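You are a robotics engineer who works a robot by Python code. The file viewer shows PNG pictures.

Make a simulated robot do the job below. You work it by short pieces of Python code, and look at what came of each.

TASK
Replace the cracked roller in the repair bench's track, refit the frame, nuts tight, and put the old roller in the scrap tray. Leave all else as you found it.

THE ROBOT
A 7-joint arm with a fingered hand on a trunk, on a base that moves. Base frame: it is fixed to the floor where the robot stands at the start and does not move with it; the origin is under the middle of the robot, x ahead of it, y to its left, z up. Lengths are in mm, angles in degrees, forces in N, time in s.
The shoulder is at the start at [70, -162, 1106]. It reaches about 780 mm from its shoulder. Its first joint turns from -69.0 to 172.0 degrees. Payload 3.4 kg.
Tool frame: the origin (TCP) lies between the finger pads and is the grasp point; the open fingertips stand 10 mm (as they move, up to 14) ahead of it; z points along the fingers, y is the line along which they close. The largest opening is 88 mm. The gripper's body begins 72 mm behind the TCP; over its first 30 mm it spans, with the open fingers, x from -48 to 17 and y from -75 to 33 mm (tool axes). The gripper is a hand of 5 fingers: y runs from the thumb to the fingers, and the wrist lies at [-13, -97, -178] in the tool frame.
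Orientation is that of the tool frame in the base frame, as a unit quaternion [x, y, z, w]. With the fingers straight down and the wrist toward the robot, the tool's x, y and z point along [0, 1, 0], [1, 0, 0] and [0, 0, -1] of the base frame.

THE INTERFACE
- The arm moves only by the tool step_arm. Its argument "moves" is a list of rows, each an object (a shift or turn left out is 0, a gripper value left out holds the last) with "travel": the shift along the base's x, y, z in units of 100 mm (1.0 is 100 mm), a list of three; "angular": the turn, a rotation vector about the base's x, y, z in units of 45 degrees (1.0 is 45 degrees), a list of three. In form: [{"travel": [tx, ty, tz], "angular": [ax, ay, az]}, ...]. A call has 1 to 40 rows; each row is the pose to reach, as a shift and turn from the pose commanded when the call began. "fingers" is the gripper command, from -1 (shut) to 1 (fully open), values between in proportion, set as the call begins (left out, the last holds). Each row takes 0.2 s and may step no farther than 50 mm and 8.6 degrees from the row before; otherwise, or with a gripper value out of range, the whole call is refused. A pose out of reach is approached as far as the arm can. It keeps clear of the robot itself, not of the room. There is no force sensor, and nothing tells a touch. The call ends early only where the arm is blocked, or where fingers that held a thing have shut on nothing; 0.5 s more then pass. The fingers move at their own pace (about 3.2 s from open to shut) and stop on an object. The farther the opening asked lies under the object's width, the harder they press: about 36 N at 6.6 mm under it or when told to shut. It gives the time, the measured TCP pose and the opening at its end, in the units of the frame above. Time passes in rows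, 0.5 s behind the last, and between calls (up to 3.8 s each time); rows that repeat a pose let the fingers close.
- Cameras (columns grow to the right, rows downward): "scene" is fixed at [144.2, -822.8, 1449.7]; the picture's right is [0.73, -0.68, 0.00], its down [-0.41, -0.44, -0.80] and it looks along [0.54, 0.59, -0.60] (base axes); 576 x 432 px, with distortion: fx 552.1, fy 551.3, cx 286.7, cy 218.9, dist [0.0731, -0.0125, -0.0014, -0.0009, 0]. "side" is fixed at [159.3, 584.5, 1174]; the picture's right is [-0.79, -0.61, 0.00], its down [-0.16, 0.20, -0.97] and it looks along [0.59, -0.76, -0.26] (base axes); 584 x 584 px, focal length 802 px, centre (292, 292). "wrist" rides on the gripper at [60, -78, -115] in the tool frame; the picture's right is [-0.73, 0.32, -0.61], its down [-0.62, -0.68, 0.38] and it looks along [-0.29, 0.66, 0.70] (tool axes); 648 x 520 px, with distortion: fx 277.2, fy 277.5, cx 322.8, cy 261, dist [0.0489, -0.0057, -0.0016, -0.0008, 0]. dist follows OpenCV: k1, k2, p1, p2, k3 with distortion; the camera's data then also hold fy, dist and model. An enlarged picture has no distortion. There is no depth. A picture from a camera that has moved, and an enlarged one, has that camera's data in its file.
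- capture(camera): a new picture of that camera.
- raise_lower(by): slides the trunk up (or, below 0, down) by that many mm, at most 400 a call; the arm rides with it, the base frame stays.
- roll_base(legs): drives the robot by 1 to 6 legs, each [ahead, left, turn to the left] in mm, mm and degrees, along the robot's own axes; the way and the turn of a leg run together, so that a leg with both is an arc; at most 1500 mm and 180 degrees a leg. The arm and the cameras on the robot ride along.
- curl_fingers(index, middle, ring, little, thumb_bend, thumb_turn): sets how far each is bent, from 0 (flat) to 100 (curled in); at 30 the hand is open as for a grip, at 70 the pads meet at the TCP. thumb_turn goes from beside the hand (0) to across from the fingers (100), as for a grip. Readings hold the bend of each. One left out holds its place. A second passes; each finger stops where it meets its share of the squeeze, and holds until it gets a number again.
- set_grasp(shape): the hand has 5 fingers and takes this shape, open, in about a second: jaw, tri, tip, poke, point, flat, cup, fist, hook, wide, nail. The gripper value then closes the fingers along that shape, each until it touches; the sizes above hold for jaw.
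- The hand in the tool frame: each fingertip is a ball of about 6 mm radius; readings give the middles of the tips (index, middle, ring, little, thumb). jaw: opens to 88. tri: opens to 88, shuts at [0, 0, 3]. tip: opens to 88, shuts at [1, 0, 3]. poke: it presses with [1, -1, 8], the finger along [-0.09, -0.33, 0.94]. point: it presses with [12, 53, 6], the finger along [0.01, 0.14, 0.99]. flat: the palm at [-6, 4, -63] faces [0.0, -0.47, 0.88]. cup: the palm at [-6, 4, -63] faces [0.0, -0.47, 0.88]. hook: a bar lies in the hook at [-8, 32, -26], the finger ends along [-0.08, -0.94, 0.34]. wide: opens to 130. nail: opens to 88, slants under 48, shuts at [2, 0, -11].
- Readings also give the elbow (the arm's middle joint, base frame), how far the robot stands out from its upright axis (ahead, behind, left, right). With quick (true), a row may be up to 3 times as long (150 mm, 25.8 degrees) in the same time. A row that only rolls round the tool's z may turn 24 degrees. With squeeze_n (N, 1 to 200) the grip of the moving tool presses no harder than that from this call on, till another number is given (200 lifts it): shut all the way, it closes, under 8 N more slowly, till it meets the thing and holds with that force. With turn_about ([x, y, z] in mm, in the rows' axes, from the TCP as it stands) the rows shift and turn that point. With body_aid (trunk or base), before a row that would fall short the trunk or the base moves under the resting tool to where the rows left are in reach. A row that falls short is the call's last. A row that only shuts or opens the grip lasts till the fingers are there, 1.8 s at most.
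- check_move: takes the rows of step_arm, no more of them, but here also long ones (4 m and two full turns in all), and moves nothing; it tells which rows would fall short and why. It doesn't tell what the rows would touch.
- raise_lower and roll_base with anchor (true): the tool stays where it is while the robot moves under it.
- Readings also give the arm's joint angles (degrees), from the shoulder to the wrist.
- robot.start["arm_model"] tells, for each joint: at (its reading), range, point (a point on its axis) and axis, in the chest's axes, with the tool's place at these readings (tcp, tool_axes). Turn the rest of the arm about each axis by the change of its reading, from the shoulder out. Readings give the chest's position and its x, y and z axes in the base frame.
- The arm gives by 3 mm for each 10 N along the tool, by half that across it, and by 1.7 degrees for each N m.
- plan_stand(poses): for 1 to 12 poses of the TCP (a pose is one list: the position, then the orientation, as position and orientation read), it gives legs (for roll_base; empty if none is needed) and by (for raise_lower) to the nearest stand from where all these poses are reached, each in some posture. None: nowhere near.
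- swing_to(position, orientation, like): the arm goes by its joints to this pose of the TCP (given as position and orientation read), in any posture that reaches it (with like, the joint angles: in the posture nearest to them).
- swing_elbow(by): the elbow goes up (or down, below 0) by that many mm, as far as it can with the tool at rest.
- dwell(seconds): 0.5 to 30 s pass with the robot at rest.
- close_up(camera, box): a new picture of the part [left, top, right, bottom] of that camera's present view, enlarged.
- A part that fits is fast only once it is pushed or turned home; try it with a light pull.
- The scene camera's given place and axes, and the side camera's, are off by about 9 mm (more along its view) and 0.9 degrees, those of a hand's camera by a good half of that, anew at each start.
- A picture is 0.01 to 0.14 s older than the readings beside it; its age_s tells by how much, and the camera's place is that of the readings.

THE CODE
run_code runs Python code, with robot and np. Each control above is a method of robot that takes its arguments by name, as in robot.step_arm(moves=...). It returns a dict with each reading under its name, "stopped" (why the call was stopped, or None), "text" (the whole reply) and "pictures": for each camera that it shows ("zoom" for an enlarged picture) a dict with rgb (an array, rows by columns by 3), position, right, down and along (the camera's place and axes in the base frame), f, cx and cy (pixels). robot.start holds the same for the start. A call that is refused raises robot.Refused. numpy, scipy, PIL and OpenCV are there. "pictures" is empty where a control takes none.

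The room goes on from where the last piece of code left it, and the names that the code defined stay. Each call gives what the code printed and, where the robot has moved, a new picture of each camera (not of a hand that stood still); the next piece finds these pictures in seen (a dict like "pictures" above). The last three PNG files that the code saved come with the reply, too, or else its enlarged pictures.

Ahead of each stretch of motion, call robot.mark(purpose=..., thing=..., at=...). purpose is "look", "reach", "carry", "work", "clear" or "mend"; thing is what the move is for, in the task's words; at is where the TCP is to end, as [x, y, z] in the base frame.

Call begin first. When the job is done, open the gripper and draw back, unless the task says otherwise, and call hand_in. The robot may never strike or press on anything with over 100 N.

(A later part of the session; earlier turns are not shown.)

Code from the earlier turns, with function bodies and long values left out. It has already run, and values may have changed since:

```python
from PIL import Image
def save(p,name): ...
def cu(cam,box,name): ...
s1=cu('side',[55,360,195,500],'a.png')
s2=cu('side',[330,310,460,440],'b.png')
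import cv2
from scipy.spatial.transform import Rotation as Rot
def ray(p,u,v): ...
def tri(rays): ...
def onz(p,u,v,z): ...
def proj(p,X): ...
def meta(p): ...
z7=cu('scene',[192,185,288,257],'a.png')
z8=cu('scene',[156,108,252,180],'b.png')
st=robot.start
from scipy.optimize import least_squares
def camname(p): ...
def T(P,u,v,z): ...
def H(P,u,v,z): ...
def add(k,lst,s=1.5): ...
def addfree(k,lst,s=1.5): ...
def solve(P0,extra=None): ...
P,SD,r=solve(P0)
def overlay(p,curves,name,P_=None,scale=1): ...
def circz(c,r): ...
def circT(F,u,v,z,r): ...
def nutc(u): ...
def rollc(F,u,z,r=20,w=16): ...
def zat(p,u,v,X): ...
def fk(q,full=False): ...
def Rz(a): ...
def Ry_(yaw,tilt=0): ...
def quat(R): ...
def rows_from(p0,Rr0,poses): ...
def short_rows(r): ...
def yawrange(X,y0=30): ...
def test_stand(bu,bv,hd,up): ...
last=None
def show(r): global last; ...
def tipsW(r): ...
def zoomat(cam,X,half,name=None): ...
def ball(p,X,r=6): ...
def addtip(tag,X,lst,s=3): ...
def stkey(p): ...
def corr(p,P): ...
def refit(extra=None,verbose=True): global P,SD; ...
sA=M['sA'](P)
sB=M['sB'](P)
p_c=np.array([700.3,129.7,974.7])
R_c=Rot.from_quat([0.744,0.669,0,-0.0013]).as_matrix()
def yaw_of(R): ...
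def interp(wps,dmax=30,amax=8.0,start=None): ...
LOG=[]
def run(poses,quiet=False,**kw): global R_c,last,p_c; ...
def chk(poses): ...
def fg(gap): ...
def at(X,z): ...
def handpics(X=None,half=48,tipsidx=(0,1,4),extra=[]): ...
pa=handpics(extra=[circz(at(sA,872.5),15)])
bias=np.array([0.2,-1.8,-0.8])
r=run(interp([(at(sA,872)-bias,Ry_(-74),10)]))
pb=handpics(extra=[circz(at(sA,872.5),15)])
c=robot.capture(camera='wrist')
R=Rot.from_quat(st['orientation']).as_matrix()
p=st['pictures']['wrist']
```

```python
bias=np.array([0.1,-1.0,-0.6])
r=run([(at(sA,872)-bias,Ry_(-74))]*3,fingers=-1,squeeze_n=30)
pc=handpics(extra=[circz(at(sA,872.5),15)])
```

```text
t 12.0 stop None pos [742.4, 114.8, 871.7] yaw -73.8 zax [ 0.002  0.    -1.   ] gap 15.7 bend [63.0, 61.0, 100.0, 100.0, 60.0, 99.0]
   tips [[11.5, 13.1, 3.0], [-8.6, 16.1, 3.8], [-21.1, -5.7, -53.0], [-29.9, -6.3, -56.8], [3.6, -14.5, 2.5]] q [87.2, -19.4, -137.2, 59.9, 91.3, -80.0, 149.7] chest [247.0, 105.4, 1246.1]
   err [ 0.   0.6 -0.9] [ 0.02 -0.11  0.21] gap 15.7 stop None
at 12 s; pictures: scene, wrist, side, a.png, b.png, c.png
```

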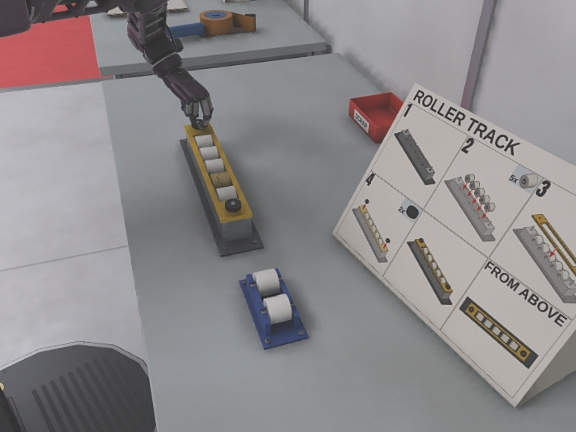

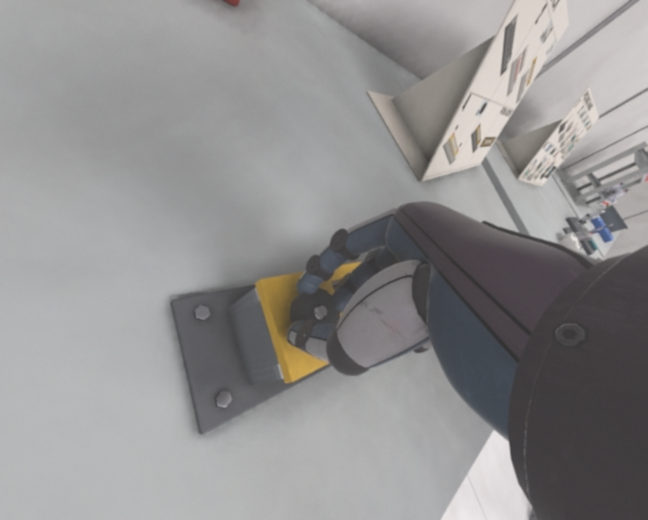

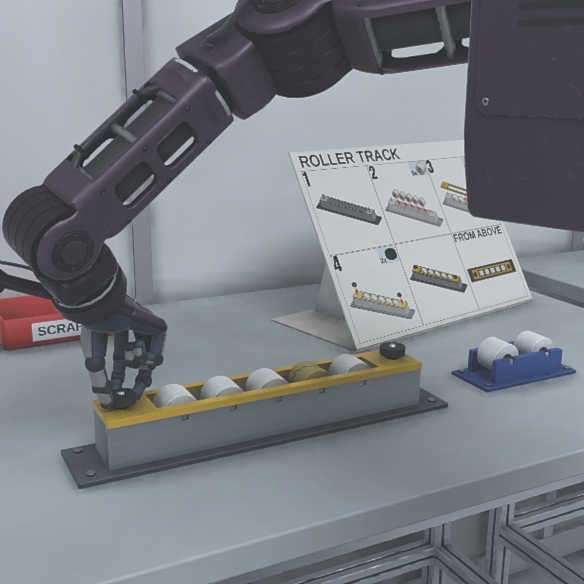

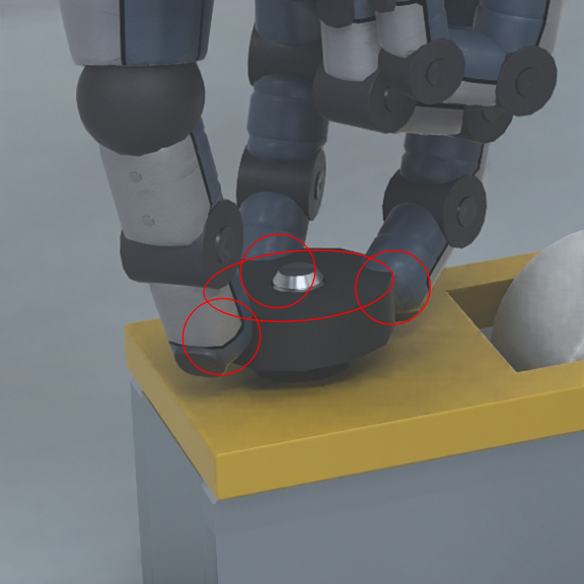

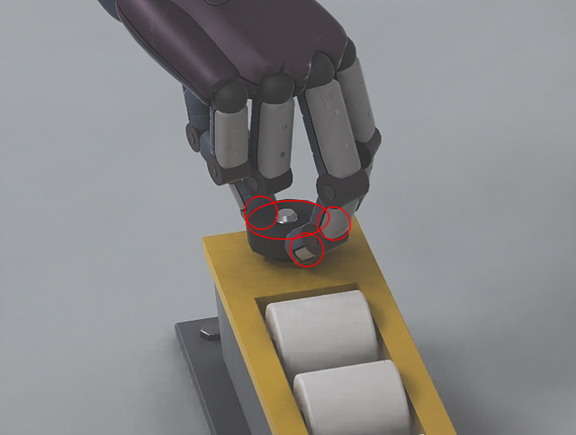

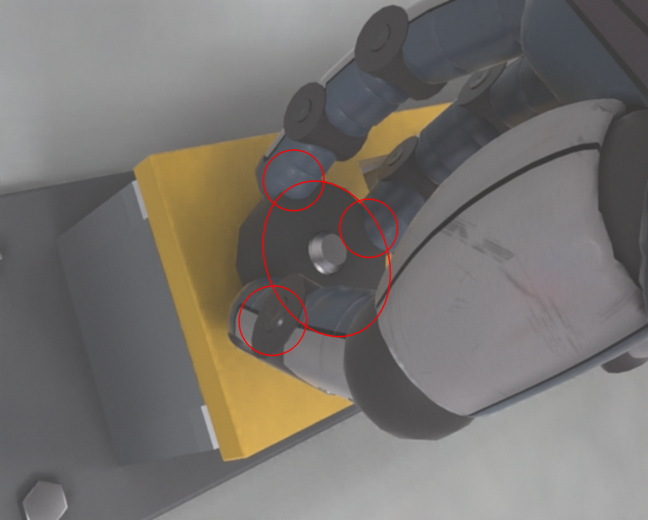

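```python
def arc(S,y0,y1,z0,z1,step=8.4):
    n=int(np.ceil(abs(y1-y0)/step))
    return [(at(S,z0+(z1-z0)*i/n)-bias,Ry_(y0+(y1-y0)*i/n)) for i in range(1,n+1)]
robot.mark(purpose='work',thing='first nut',at=at(sA,873.5).tolist())
ps=arc(sA,-74,136,872,873.5)
print(np.round([x['angular'] for x in rows_from(p_c,R_c,ps)][19:],2))
chk(ps)
r=run(ps)
pd_=handpics(extra=[circz(at(sA,872.5),15)])
```

```text
[[ 0.    0.    3.73]
 [ 0.    0.    3.92]
 [-0.   -0.   -3.89]
 [-0.   -0.   -3.71]
 [-0.   -0.   -3.52]
 [-0.   -0.   -3.33]]
would fall short: row 22, 23, 24, 25 (row 22: joint 2, 6 at its end (1 is at the shoulder); short by 1.0 mm and 163.0 degrees; another posture of the arm reaches the last pose; with body_aid the robot looks for a place from which the rows are in reach)
t 17.8 stop None pos [743.6, 123.4, 875.0] yaw 136.1 zax [ 0.003  0.014 -1.   ] gap 0.0 bend [62.0, 75.0, 100.0, 100.0, 75.0, 100.0]
   tips [[12.7, 11.4, 5.3], [-8.4, -6.2, -1.9], [-21.0, -3.8, -54.8], [-31.0, -5.5, -59.9], [0.9, 10.3, -3.7]] q [75.6, -9.1, -123.9, 23.7, -30.6, 80.7, 58.4] chest [248.6, 109.0, 1247.0]
   err [1.2 9.2 0.9] [ 0.81 -0.15  0.05] gap 0.0 stop None
at 18 s; pictures: scene, wrist, side, a.png, b.png, c.png
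```

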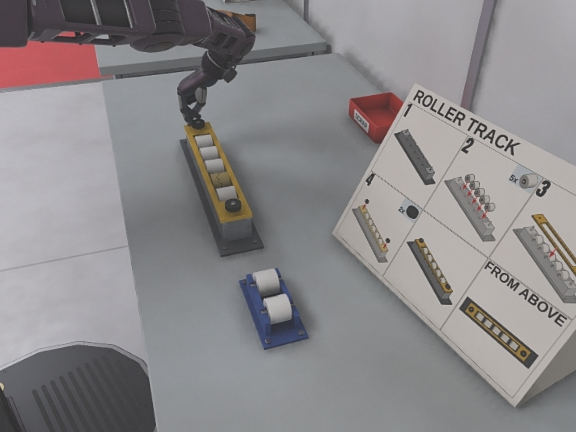

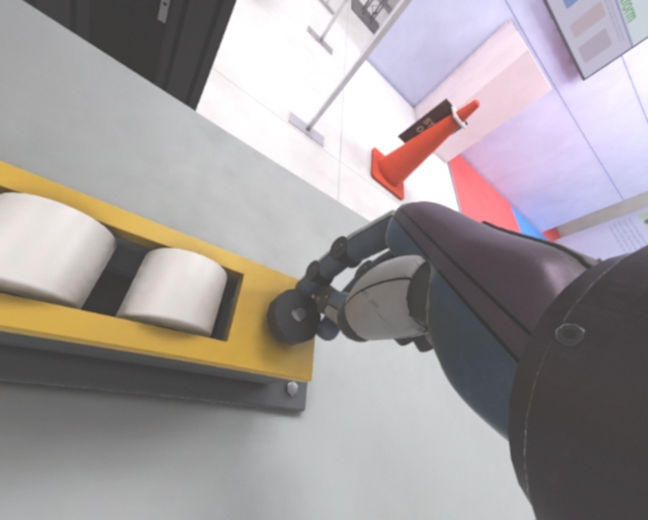

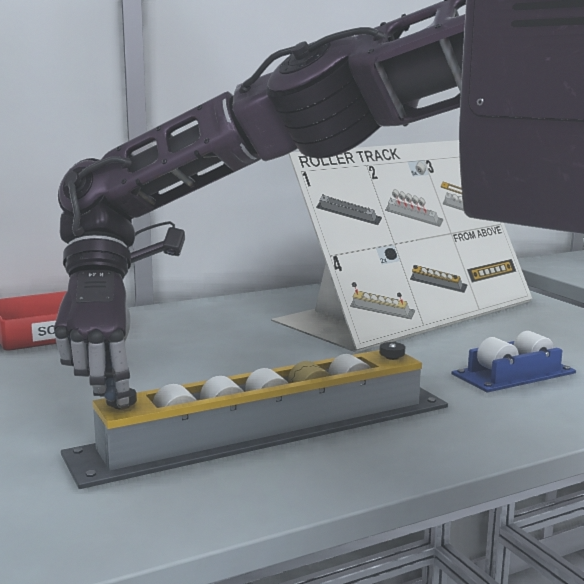

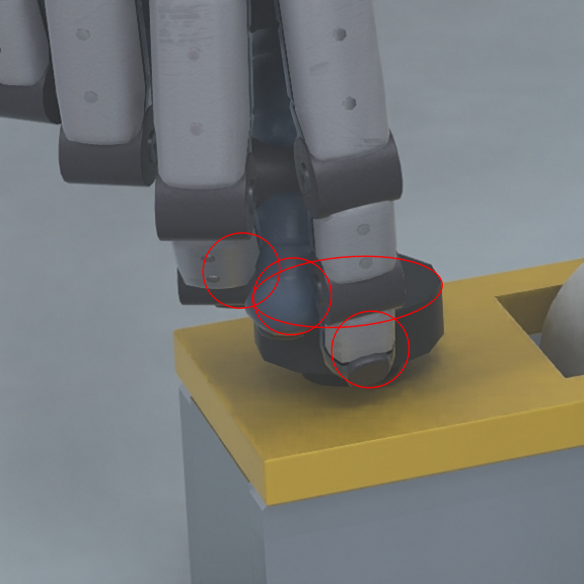

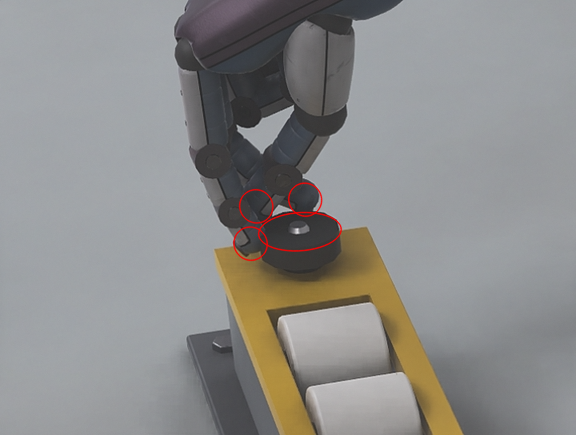

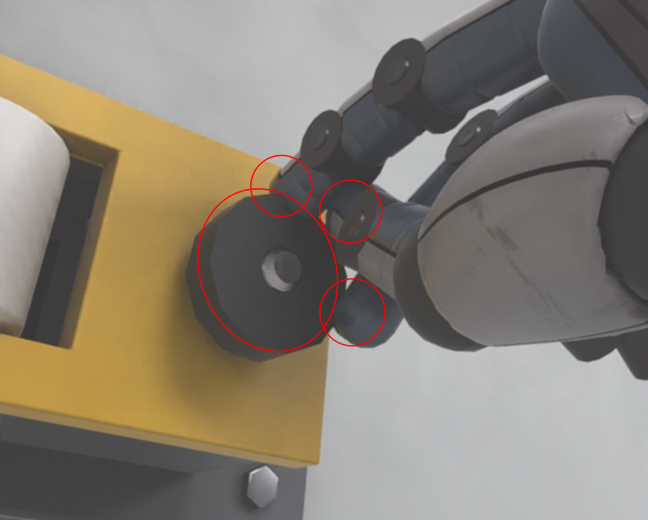

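```python
robot.mark(purpose='mend',thing='first nut',at=at(sA,895).tolist())
ps=[(np.array([743,121,881.]),Ry_(135)),(np.array([743,120,892.]),Ry_(130))]
ps+=interp([(at(sA,895)-bias,Ry_(100))],start=ps[-1])
r=run(ps,fingers=fg(44))
pe=handpics(X=sA,extra=[circz(at(sA,872.5),15)])
def nutpoly(S,ang,ztop=872.7,h=9.5,r=15.05):
    a=np.radians(ang+30*np.arange(13));top=np.stack([S[0]+r*np.cos(a),S[1]+r*np.sin(a),0*a+ztop],1)
    return [top,top-[0,0,h]]
n1=robot.close_up(camera='side',box=[55,360,195,500])['pictures']['zoom']
n2=robot.close_up(camera='scene',box=[156,108,252,180])['pictures']['zoom']
def crop(p,b,s=3,g=1.0):
    a=np.array(p['rgb'] if isinstance(p,dict) else p)[b[1]:b[3],b[0]:b[2]].astype(float)
    return cv2.resize((255*(a/255)**g).astype(np.uint8),None,fx=s,fy=s,interpolation=cv2.INTER_CUBIC)
Image.fromarray(np.vstack([np.hstack([crop(p,(195,100,355,220),g=.6) for p in (s1,n1)]),np.hstack([crop(p,(172,45,332,150),g=.6) for p in (z8,n2)])])).save('b.png')
```

```text
t 19.6 stop None pos [740.6, 113.4, 895.7] yaw 100.0 zax [-0.004 -0.002 -1.   ] gap 42.5 bend [50.0, 50.0, 95.0, 96.0, 51.0, 100.0]
   tips [[7.6, 28.8, 3.7], [-6.6, 27.9, 3.2], [-21.5, -6.2, -46.2], [-31.8, -6.9, -51.3], [0.9, -28.9, 3.6]] q [85.6, 10.5, -121.9, 66.1, -35.7, 42.8, 99.0] chest [245.1, 103.9, 1245.1]
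   err [-1.8 -0.8  0.1] [-0.13  0.22 -0.02] gap 42.5 stop None
at 20 s; pictures: scene, wrist, side, a.png, c.png, b.png
```

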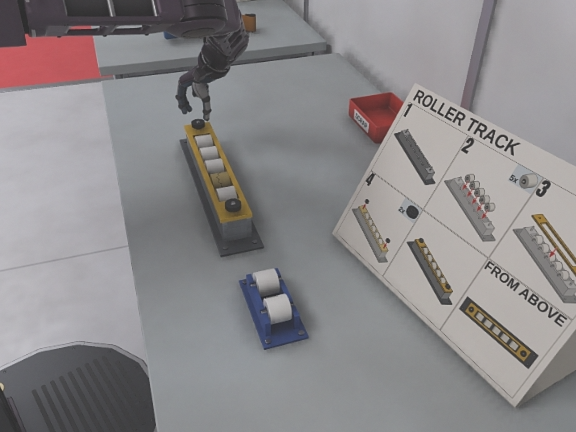

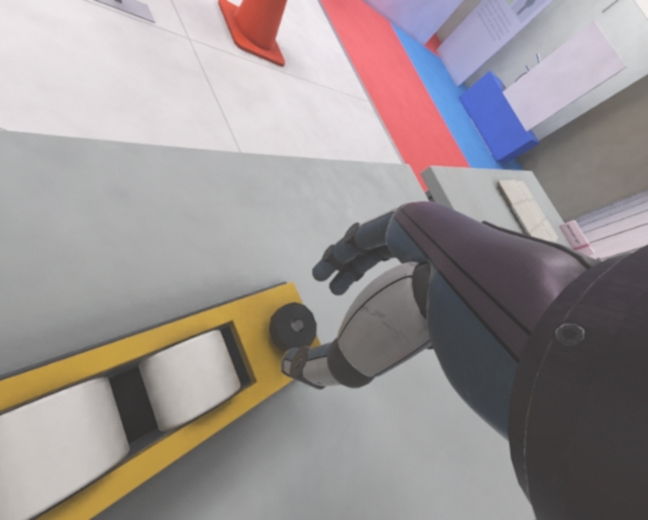

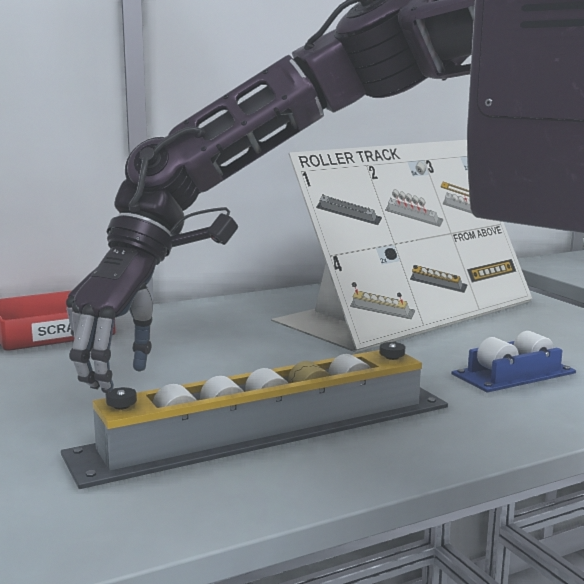

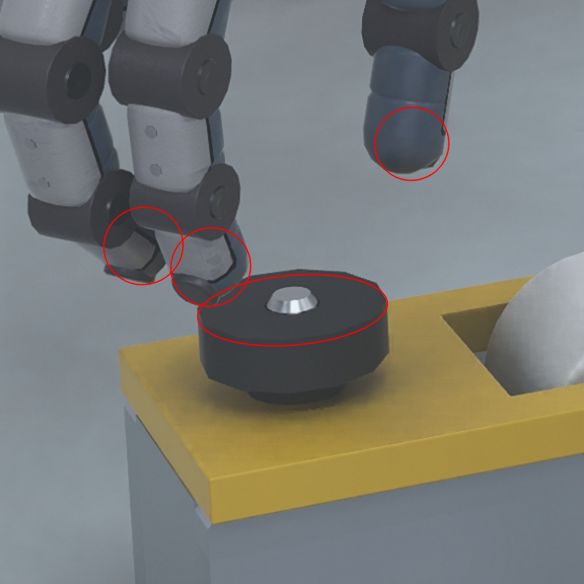

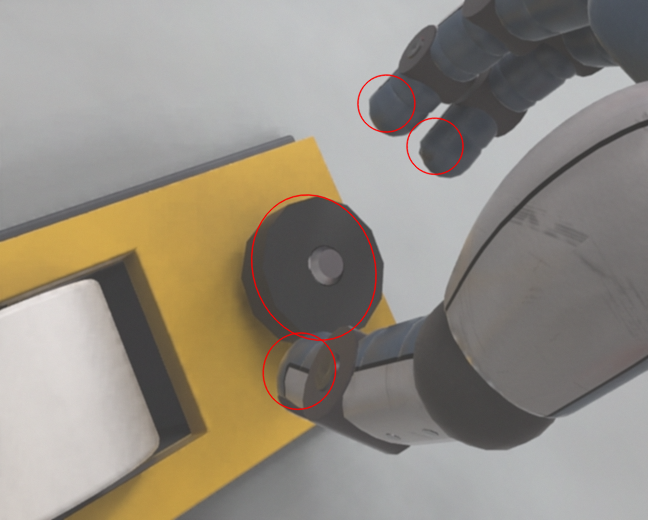

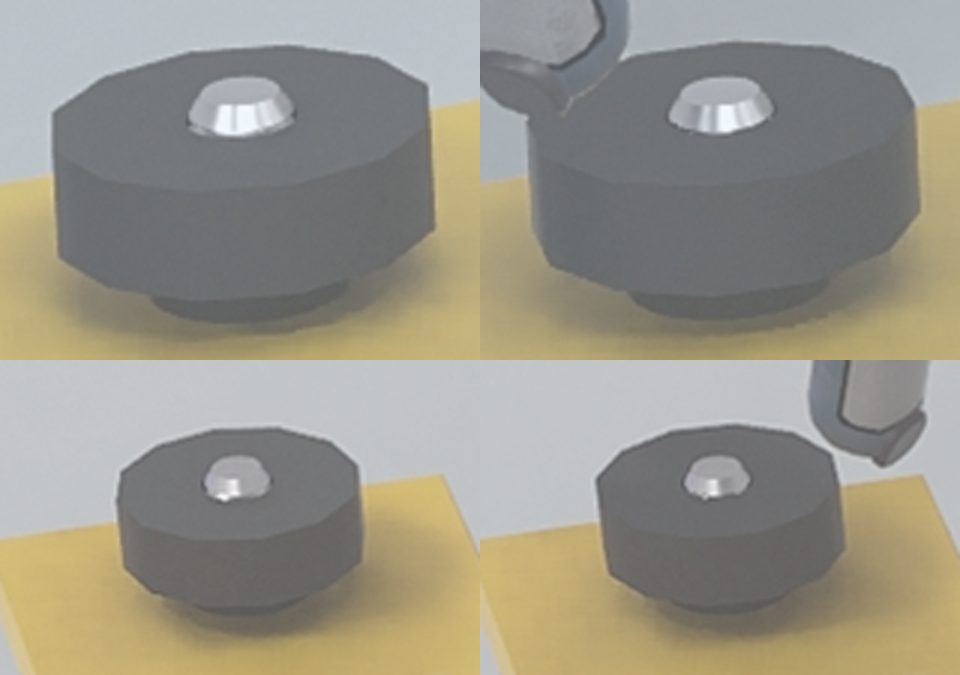

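```python
from scipy.ndimage import map_coordinates,gaussian_filter
from scipy.spatial import ConvexHull
def pproj(q,X):
    d=np.atleast_2d(X)-q['position'];z=d@q['along'];return np.stack([q['cx']+q['f']*(d@q['right'])/z,q['cy']+q['f']*(d@q['down'])/z],1)
NR,NH=15.05,9.6
def nutverts(x):
    a=np.radians(x[3]+30*np.arange(12));top=np.stack([NR*np.cos(a),NR*np.sin(a),0*a],1);V=np.vstack([top,top-[0,0,NH]])
    if len(x)>4: V=(V+[0,0,NH/2])@Rot.from_rotvec(np.radians([x[4],x[5],0])).as_matrix().T-[0,0,NH/2]
    return V+x[:3]
def hull_edges(q,V):
    uv=pproj(q,V);h=ConvexHull(uv);return uv[h.vertices],h.equations
def edgepts(p,q,V,srch=6,dark=88,jump=25):
    g=gaussian_filter(np.array(p['rgb']).astype(float).max(2),.7);hv,_=hull_edges(q,V);c=hv.mean(0);out=[]
    ts=np.arange(-srch-3,srch+3.01,.25)
    for a,b in zip(hv,np.roll(hv,-1,0)):
        L=np.linalg.norm(b-a)
        if L<2: continue
        n=np.array([b[1]-a[1],a[0]-b[0]])/L
        if n@((a+b)/2-c)<0:n=-n
        for s in np.arange(1,L,2.):
            m=a+(b-a)*s/L;pp=m+np.outer(ts,n);v=map_coordinates(g,[pp[:,1],pp[:,0]],order=1,mode='nearest')
            d=v[4:]-v[:-4];i=np.argmax(d[10:-10])+12
            lo,hi=v[i-10],v[i+10]
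            if lo<dark and hi-lo>jump:
                seg=v[i-10:i+11];k=np.argmax(seg>(lo+hi)/2);fr=((lo+hi)/2-seg[k-1])/(seg[k]-seg[k-1]+1e-9)
                out.append(m+n*(ts[i-10+k-1]+.25*fr))
    return np.array(out).reshape(-1,2)
def fitnut(pics,x0,sig=(5,5,5,100),name=None):
    qs=[corr(p,P) for p in pics];x0=np.array(x0,float);x=x0.copy();sig=np.array(sig,float)
    for it,srch in enumerate((10,5,3)):
        E=[edgepts(p,q,nutverts(x),srch) for p,q in zip(pics,qs)]
        def res(x):
            V=nutverts(x);r=[]
            for q,e in zip(qs,E):
                eq=hull_edges(q,V)[1];r.append((e@eq[:,:2].T+eq[:,2]).max(1))
            return np.concatenate(r+[(x-x0)/sig]*4)
        best=None
        for da in ((0,10,20) if it<2 else (0,)):
            xx=x.copy();xx[3]+=da;s=least_squares(res,xx,loss='cauchy' if it else 'soft_l1',f_scale=.6)
            if best is None or s.cost<best.cost:best=s
        x=best.x
    x[3]%=30
    if name:
        ims=[]
        for p,q in zip(pics,qs):
            V=nutverts(x);im=overlay(p,[V[list(range(12))+[0]],V[list(range(12,24))+[12]]],None,scale=2);c=(pproj(q,x[:3])[0]*2).astype(int)
            im=np.pad(im,((260,260),(260,260),(0,0)));ims.append(im[c[1]+40:c[1]+520,c[0]:c[0]+520])
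        Image.fromarray(np.hstack(ims)).save(name)
    return x,[len(e) for e in E],float(np.median(np.abs(best.fun)))
np.set_printoptions(precision=2,suppress=True,linewidth=160)
print(fitnut([s1,z8],[*sA[:2],872.7,0],name='a.png'))
print(fitnut([n1,n2],[*sA[:2],872.7,0],name='b.png'))
print(fitnut([s2,z7],[*sB[:2],872.7,0],name='c.png'))
print(fitnut(pa[:2],[*sA[:2],872.7,0]),fitnut(pe[:2],[*sA[:2],872.7,0]))
print(fitnut(pc[:2],[*sA[:2],872.7,0]),fitnut(pd_[:2],[*sA[:2],872.7,0]))
```

```text
(array([742.24, 113.51, 873.27,   5.66]), [136, 90], 0.15968447319131585)
(array([742.25, 113.49, 873.62,  13.61]), [120, 91], 0.16797664309379456)
(array([ 608.85, -177.5 ,  873.21,    7.17]), [107, 119], 0.30659103207793237)
(array([742.22, 113.47, 873.26,   5.33]), [192, 81], 0.15658583584664143) (array([742.17, 113.52, 873.66,  13.98]), [166, 93], 0.15289437144292606)
(array([742.41, 113.59, 873.23,  22.01]), [54, 53], 0.19663159870790992) (array([742.19, 113.52, 873.64,  14.29]), [102, 58], 0.24186101178657538)
at 20 s; pictures: a.png, b.png, c.png
```

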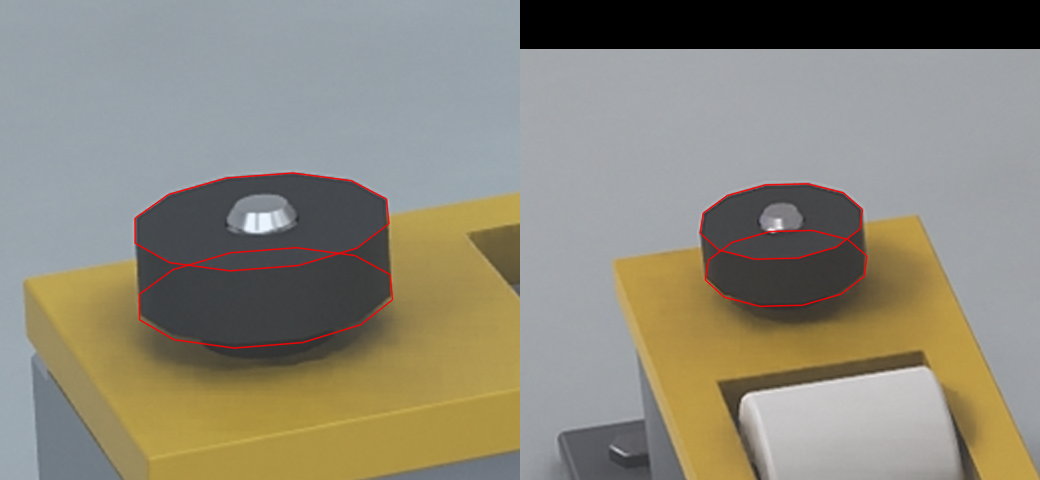

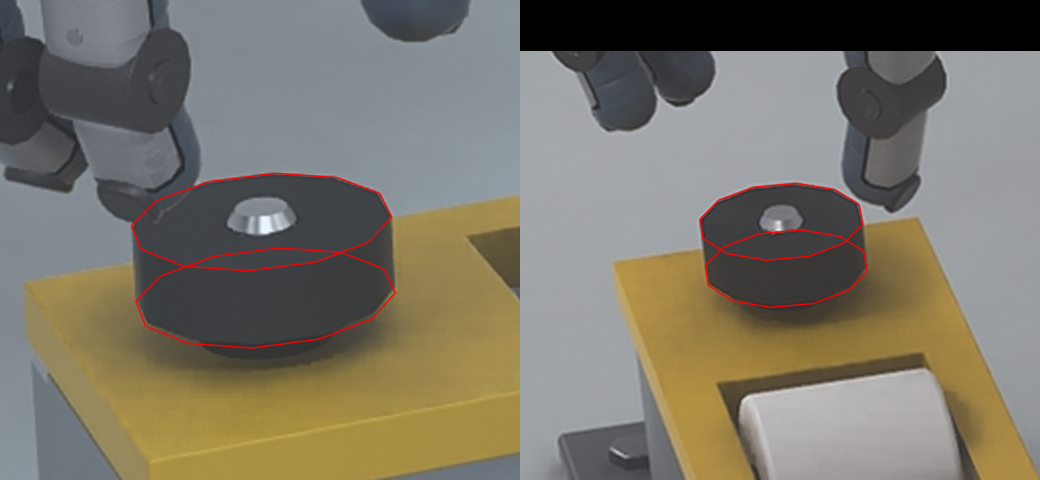

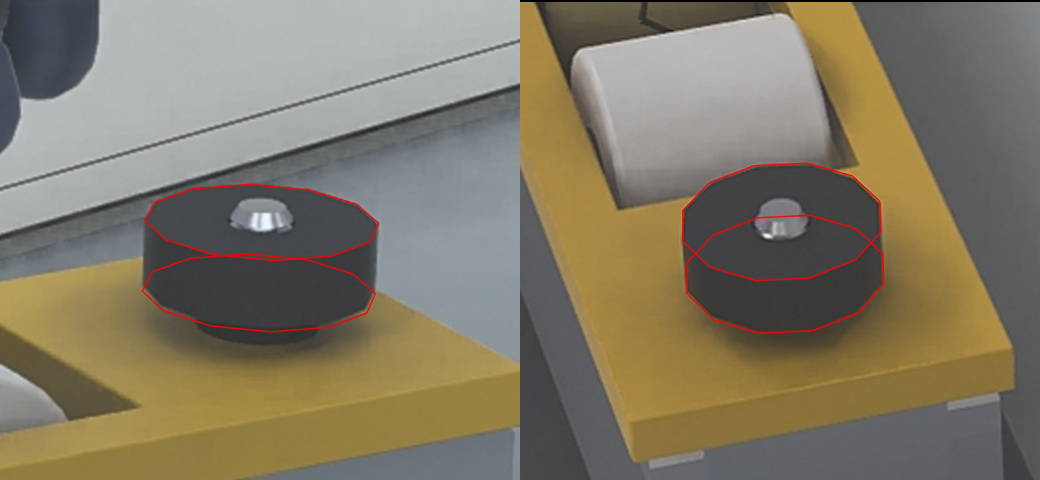

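```python
sA=np.array([742.25,113.5,875]);sB=np.array([608.85,-177.5,875])
bias=np.array([-0.2,-0.7,-0.5])
def roll_rows(y1,step=20):
    y0=CY;n=int(np.ceil(abs(y1-y0)/step));return [(p_c.copy(),Ry_(y0+(y1-y0)*i/n)) for i in range(1,n+1)]
CY=100
robot.mark(purpose='reach',thing='first nut',at=at(sA,871.5).tolist())
ps=roll_rows(-45);ps+=interp([(at(sA,880)-bias,Ry_(-61)),(at(sA,871.5)-bias,Ry_(-61),5)],start=ps[-1])
r=run(ps);CY=-61
r=run([(p_c,R_c)],fingers=fg(20),squeeze_n=10)
def nutpics(S,z=873,name='c.png',sig=(5,5,5,100),x0=None):
    a=zoomat('side',at(S,z),48);b=zoomat('scene',at(S,z),48)
    Image.fromarray(np.hstack([a['rgb'][70:505],b['rgb']]).astype(np.uint8)).save('a.png')
    zoomat('wrist',last['position'],110,'b.png')
    f=fitnut([a,b],x0 if x0 is not None else [S[0],S[1],z,0],sig,name=name);print('nut',f);return f[0],(a,b)
f,_=nutpics(sA,873.6)
```

```text
t 23.8 stop None pos [742.1, 114.6, 871.5] yaw -61.1 zax [-0. -0. -1.] gap 42.5 bend [50.0, 50.0, 95.0, 96.0, 51.0, 100.0]
   tips [[7.6, 28.8, 3.7], [-6.6, 27.9, 3.2], [-21.5, -6.2, -46.2], [-31.8, -6.9, -51.3], [0.9, -28.9, 3.6]] q [86.1, -14.0, -130.9, 68.7, 77.1, -80.7, 145.6] chest [245.2, 104.2, 1246.0]
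   err [-0.4  0.4 -0.5] [-0.14  0.08 -0.15] gap 42.5 stop None
t 25.3 stop None pos [741.5, 114.4, 870.1] yaw -61.1 zax [-0. -0. -1.] gap 24.7 bend [59.0, 59.0, 98.0, 99.0, 59.0, 100.0]
   tips [[7.3, 17.9, 3.1], [-6.6, 18.8, 3.1], [-20.5, -6.5, -51.2], [-29.9, -7.0, -55.6], [-0.2, -16.8, 1.2]] q [86.0, -14.1, -131.0, 68.5, 77.0, -80.7, 145.6] chest [245.3, 104.2, 1246.0]
   err [-1.   0.2 -1.9] [-0.14  0.08 -0.15] gap 24.7 stop None
nut (array([742.31, 113.48, 873.55,  15.83]), [76, 48], 0.27644207433287704)
at 25 s; pictures: scene, wrist, side, a.png, b.png, c.png
```

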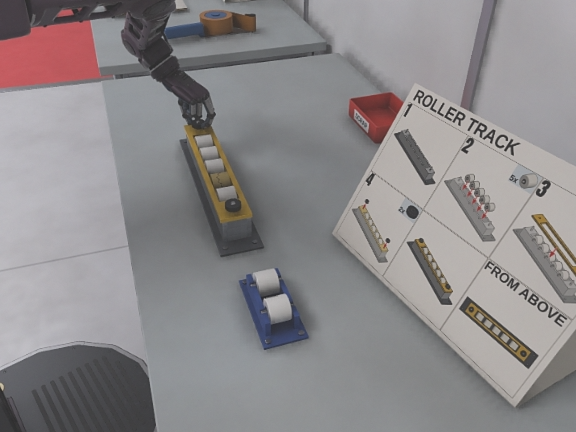

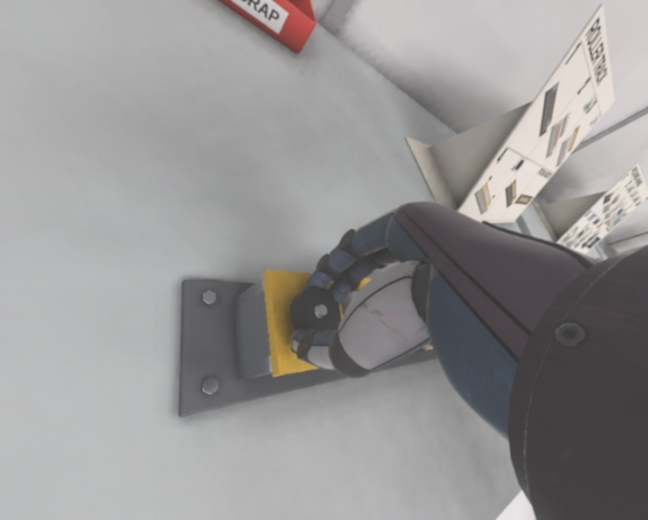

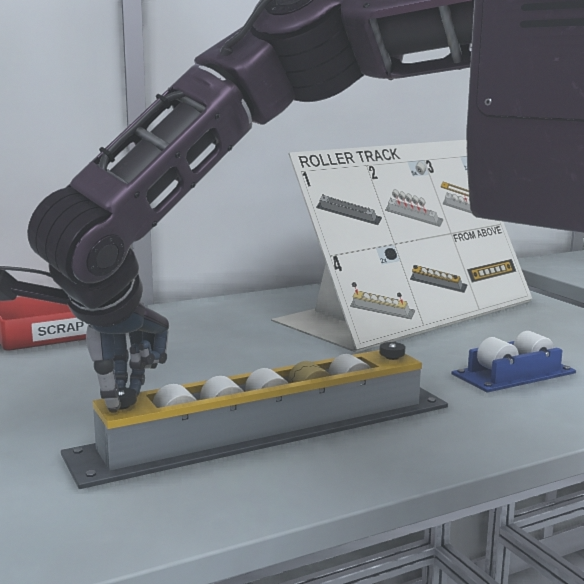

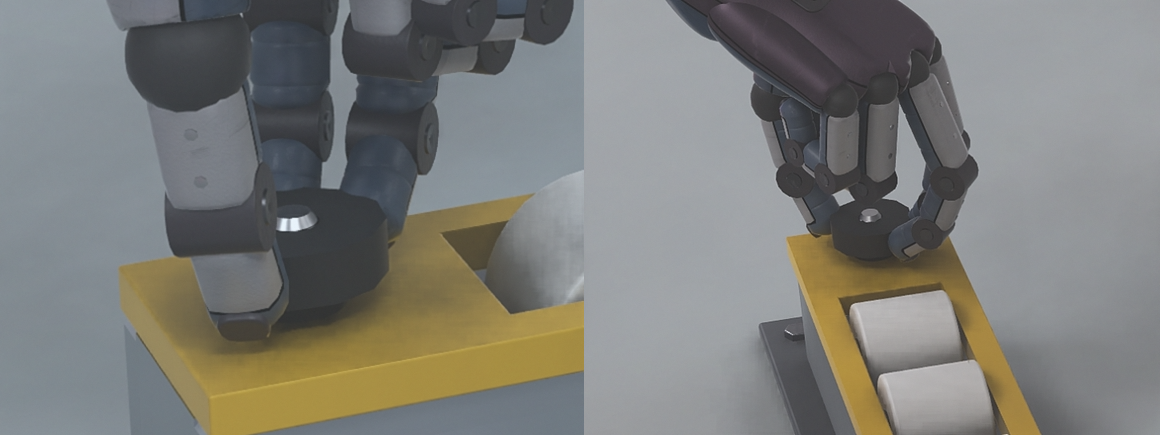

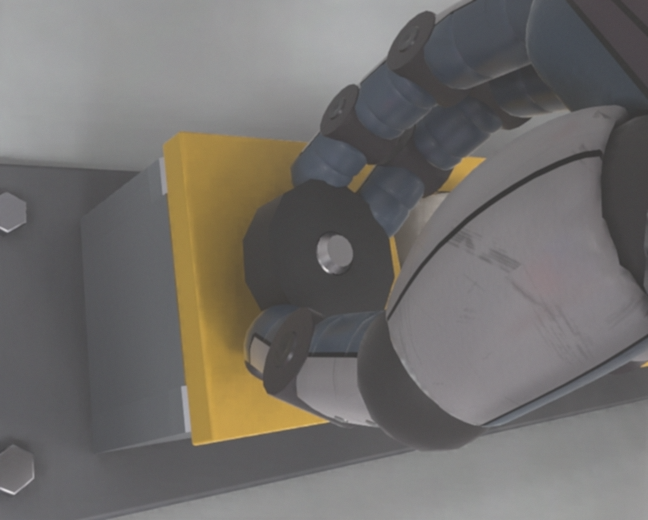

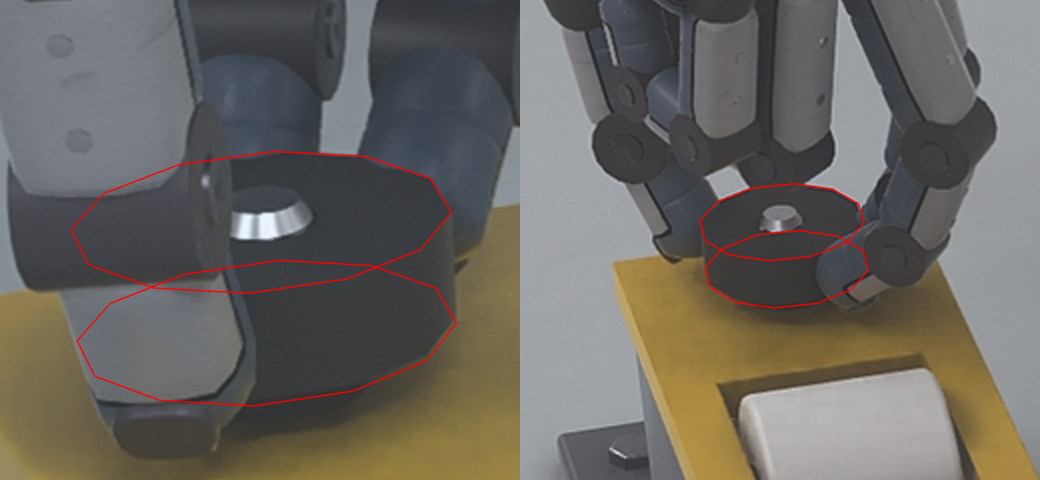

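```python
robot.mark(purpose='work',thing='first nut',at=at(sA,872).tolist())
r=run(arc(sA,-61,29,871.5,871.8));CY=29
f,_=nutpics(sA,874)
```

```text
t 28.1 stop None pos [740.5, 113.3, 871.3] yaw 29.3 zax [-0. -0. -1.] gap 23.4 bend [60.0, 60.0, 100.0, 100.0, 60.0, 100.0]
   tips [[7.3, 16.9, 2.8], [-6.6, 18.8, 3.1], [-20.9, -3.3, -54.6], [-30.4, -5.1, -59.1], [-0.4, -17.9, 1.9]] q [82.9, 15.2, -121.2, 94.3, 35.0, -40.6, 78.7] chest [244.2, 104.2, 1245.6]
   err [-2.  -0.9 -1. ] [-0.1   0.06  0.33] gap 23.4 stop None
nut (array([742.08, 113.59, 873.99,  17.67]), [101, 30], 0.12875854390151176)
at 28 s; pictures: scene, wrist, side, a.png, b.png, c.png
```

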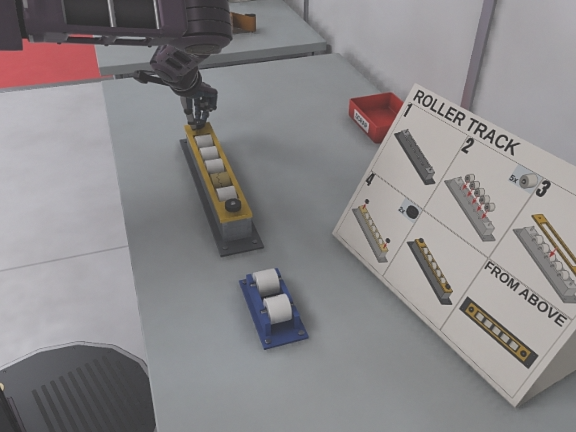

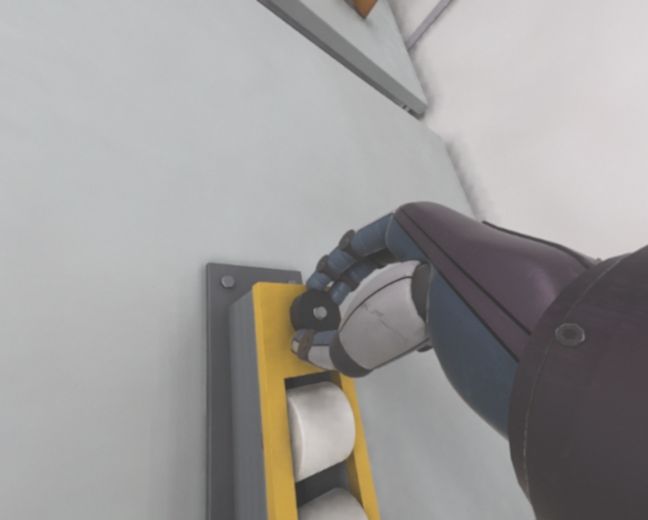

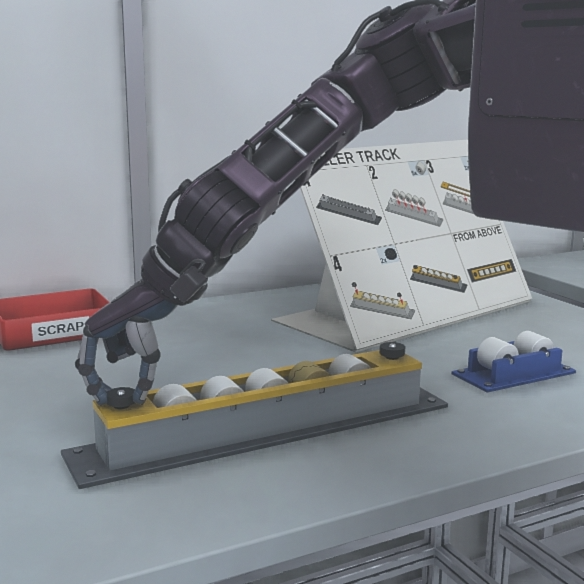

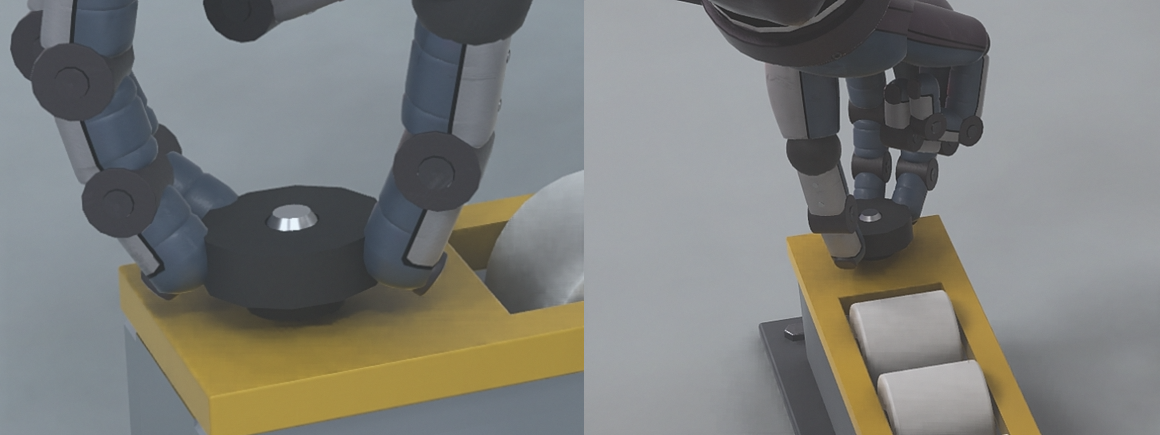

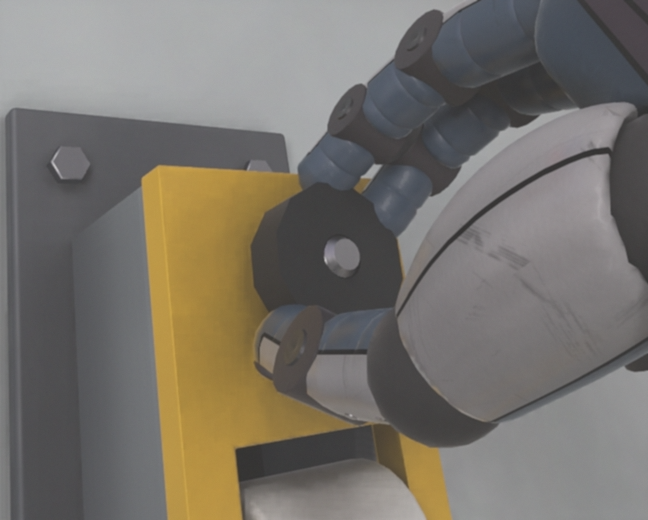

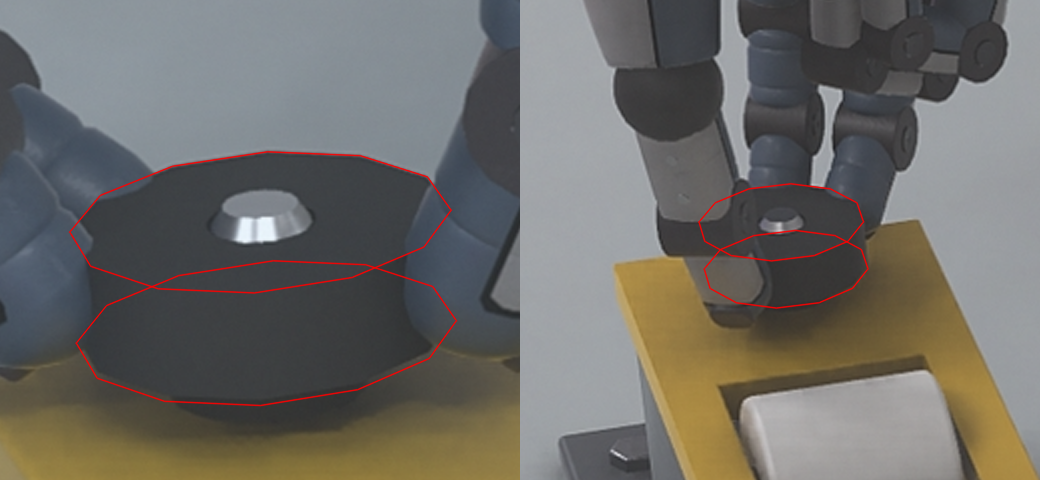

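```python
r=run(arc(sA,29,134,871.8,873.2));CY=134
f,_=nutpics(sA,874.4)
```

```text
t 31.4 stop None pos [742.5, 111.2, 873.0] yaw 133.9 zax [-0.  0. -1.] gap 21.8 bend [60.0, 60.0, 100.0, 100.0, 60.0, 100.0]
   tips [[7.1, 15.8, 4.0], [-6.6, 18.8, 3.1], [-20.9, -3.3, -54.6], [-30.4, -5.1, -59.1], [-0.4, -17.9, 1.9]] q [75.2, -5.8, -116.3, 28.2, -38.8, 79.7, 63.0] chest [245.1, 104.0, 1243.1]
   err [ 0.  -3.  -0.7] [ 0.02  0.26 -0.06] gap 21.8 stop None
nut (array([742.28, 113.54, 874.3 ,   1.97]), [60, 46], 0.11033604483242243)
at 31 s; pictures: scene, wrist, side, a.png, b.png, c.png
```

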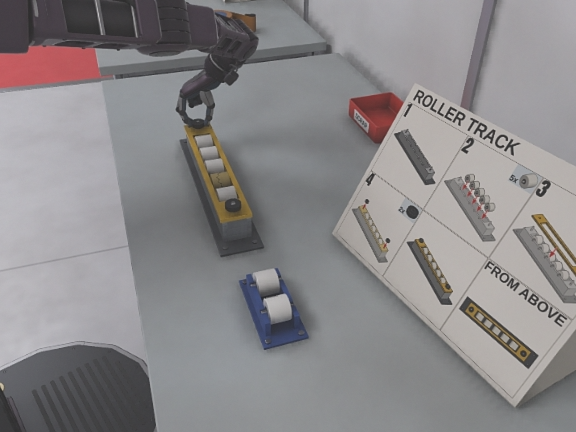

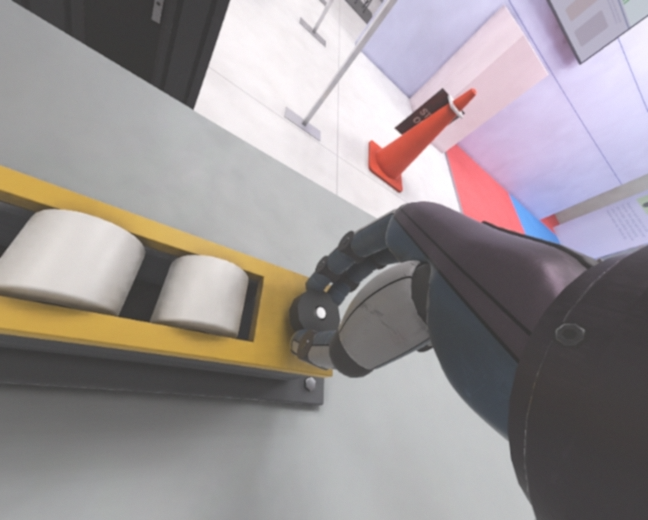

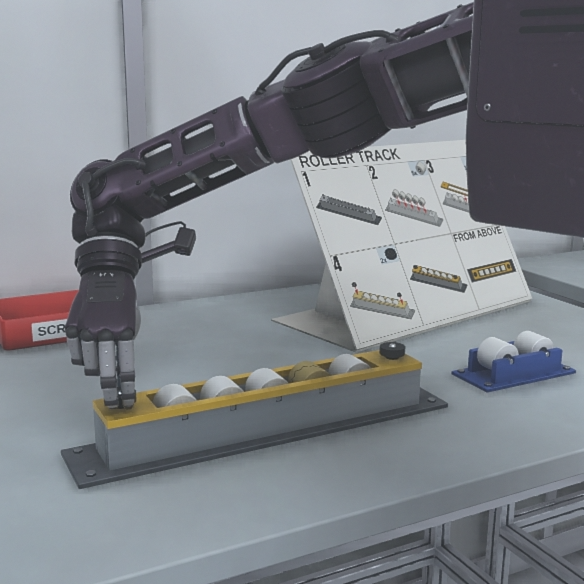

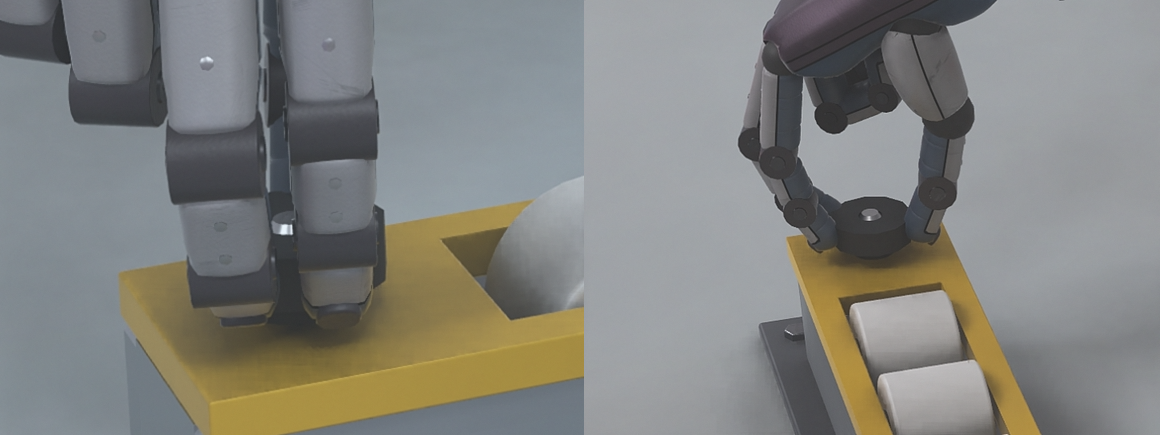

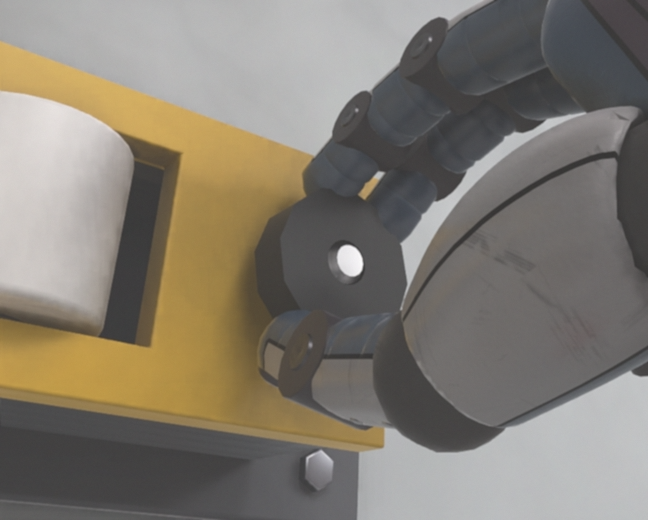

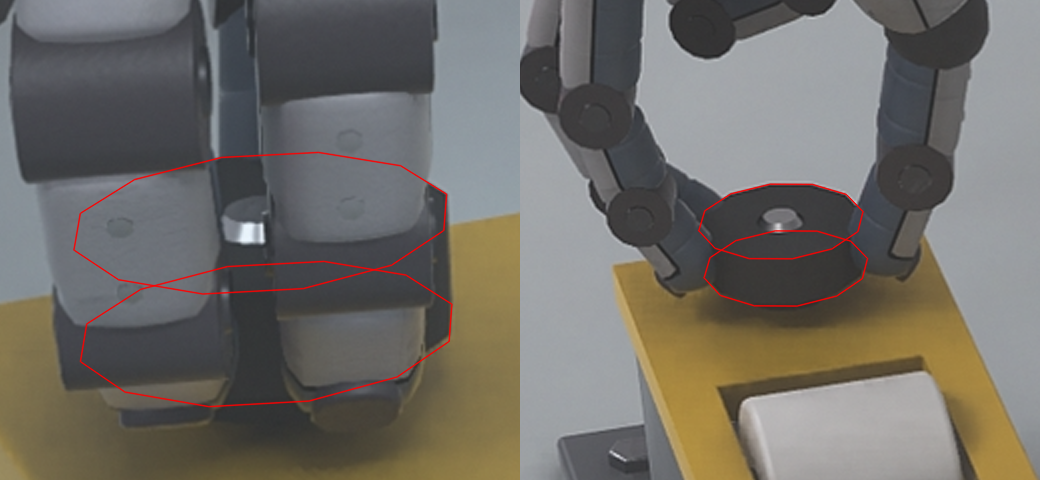

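```python
bias=np.array([-0.5,-0.7,-0.6])
def flat_yaw(ang,lo): return lo+((ang+15-lo)%30)
def regrip(S,y0,z):
    global CY
    ps=[(p_c.copy(),R_c)]
    pn=at(S,z)-bias;d=np.sign(y0-CY);y=CY+8*d
    ps.append((pn,Ry_(y)));n=int(np.ceil(abs(y0-y)/20))
    ps+=[(pn,Ry_(y+(y0-y)*i/n)) for i in range(1,n+1)]
    run(ps,quiet=True,fingers=fg(42));CY=y0
def turn(S,y1,z0,z1,sq=10,gap=20):
    global CY
    r=run([(p_c.copy(),R_c)]+arc(S,CY,y1,z0,z1),quiet=True,fingers=fg(gap),squeeze_n=sq);CY=y1
    print('   tips',[r['fingertips'][i] for i in (0,1,4)],'t',r['t'])
    return r
def unscrew_stroke(S,f,lo=-76,hi=135):
    y0=flat_yaw(f[3],lo);z0=f[2]-2.0;rise=(hi-y0)/360*1.25
    regrip(S,y0,z0);r=turn(S,hi,z0,z0+rise+1.3)
    g,_=nutpics(S,f[2]+rise);print('stroke',round(hi-y0),'rise',round(g[2]-f[2],2),'expected',round(rise,2))
    return g,(abs(g[2]-f[2]-rise)<.4 and r['finger_gap']>18)
for i in range(2):
    f,ok=unscrew_stroke(sA,f)
    if not ok: break
```

```text
err [-1.4 -2.  -0.6] [-0.15  0.21  0.17] gap 42.3 stop None
   err [-0.5  0.  -1.7] [0.11 0.04 0.03] gap 21.5 stop None
   tips [[7.9, 17.0, 3.8], [-6.8, 16.1, 2.8], [0.7, -18.8, 3.4]] t 42.7
nut (array([742.36, 113.48, 875.05,  28.09]), [68, 45], 0.1945984426761589)
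stroke 208 rise 0.74 expected 0.72
   err [-2.  -1.  -0.6] [-0.32 -0.13 -0.13] gap 41.7 stop None
   err [-0.4 -2.5  1. ] [-0.24  0.27  0.03] gap 22.9 stop None
   tips [[6.9, 16.2, 3.1], [-8.3, 17.7, 3.0], [0.8, -18.4, 1.4]] t 53.2
nut (array([742.39, 113.46, 875.67,  23.39]), [65, 49], 0.20093680327769903)
stroke 182 rise 0.62 expected 0.63
at 53 s; pictures: scene, wrist, side, a.png, b.png, c.png
```

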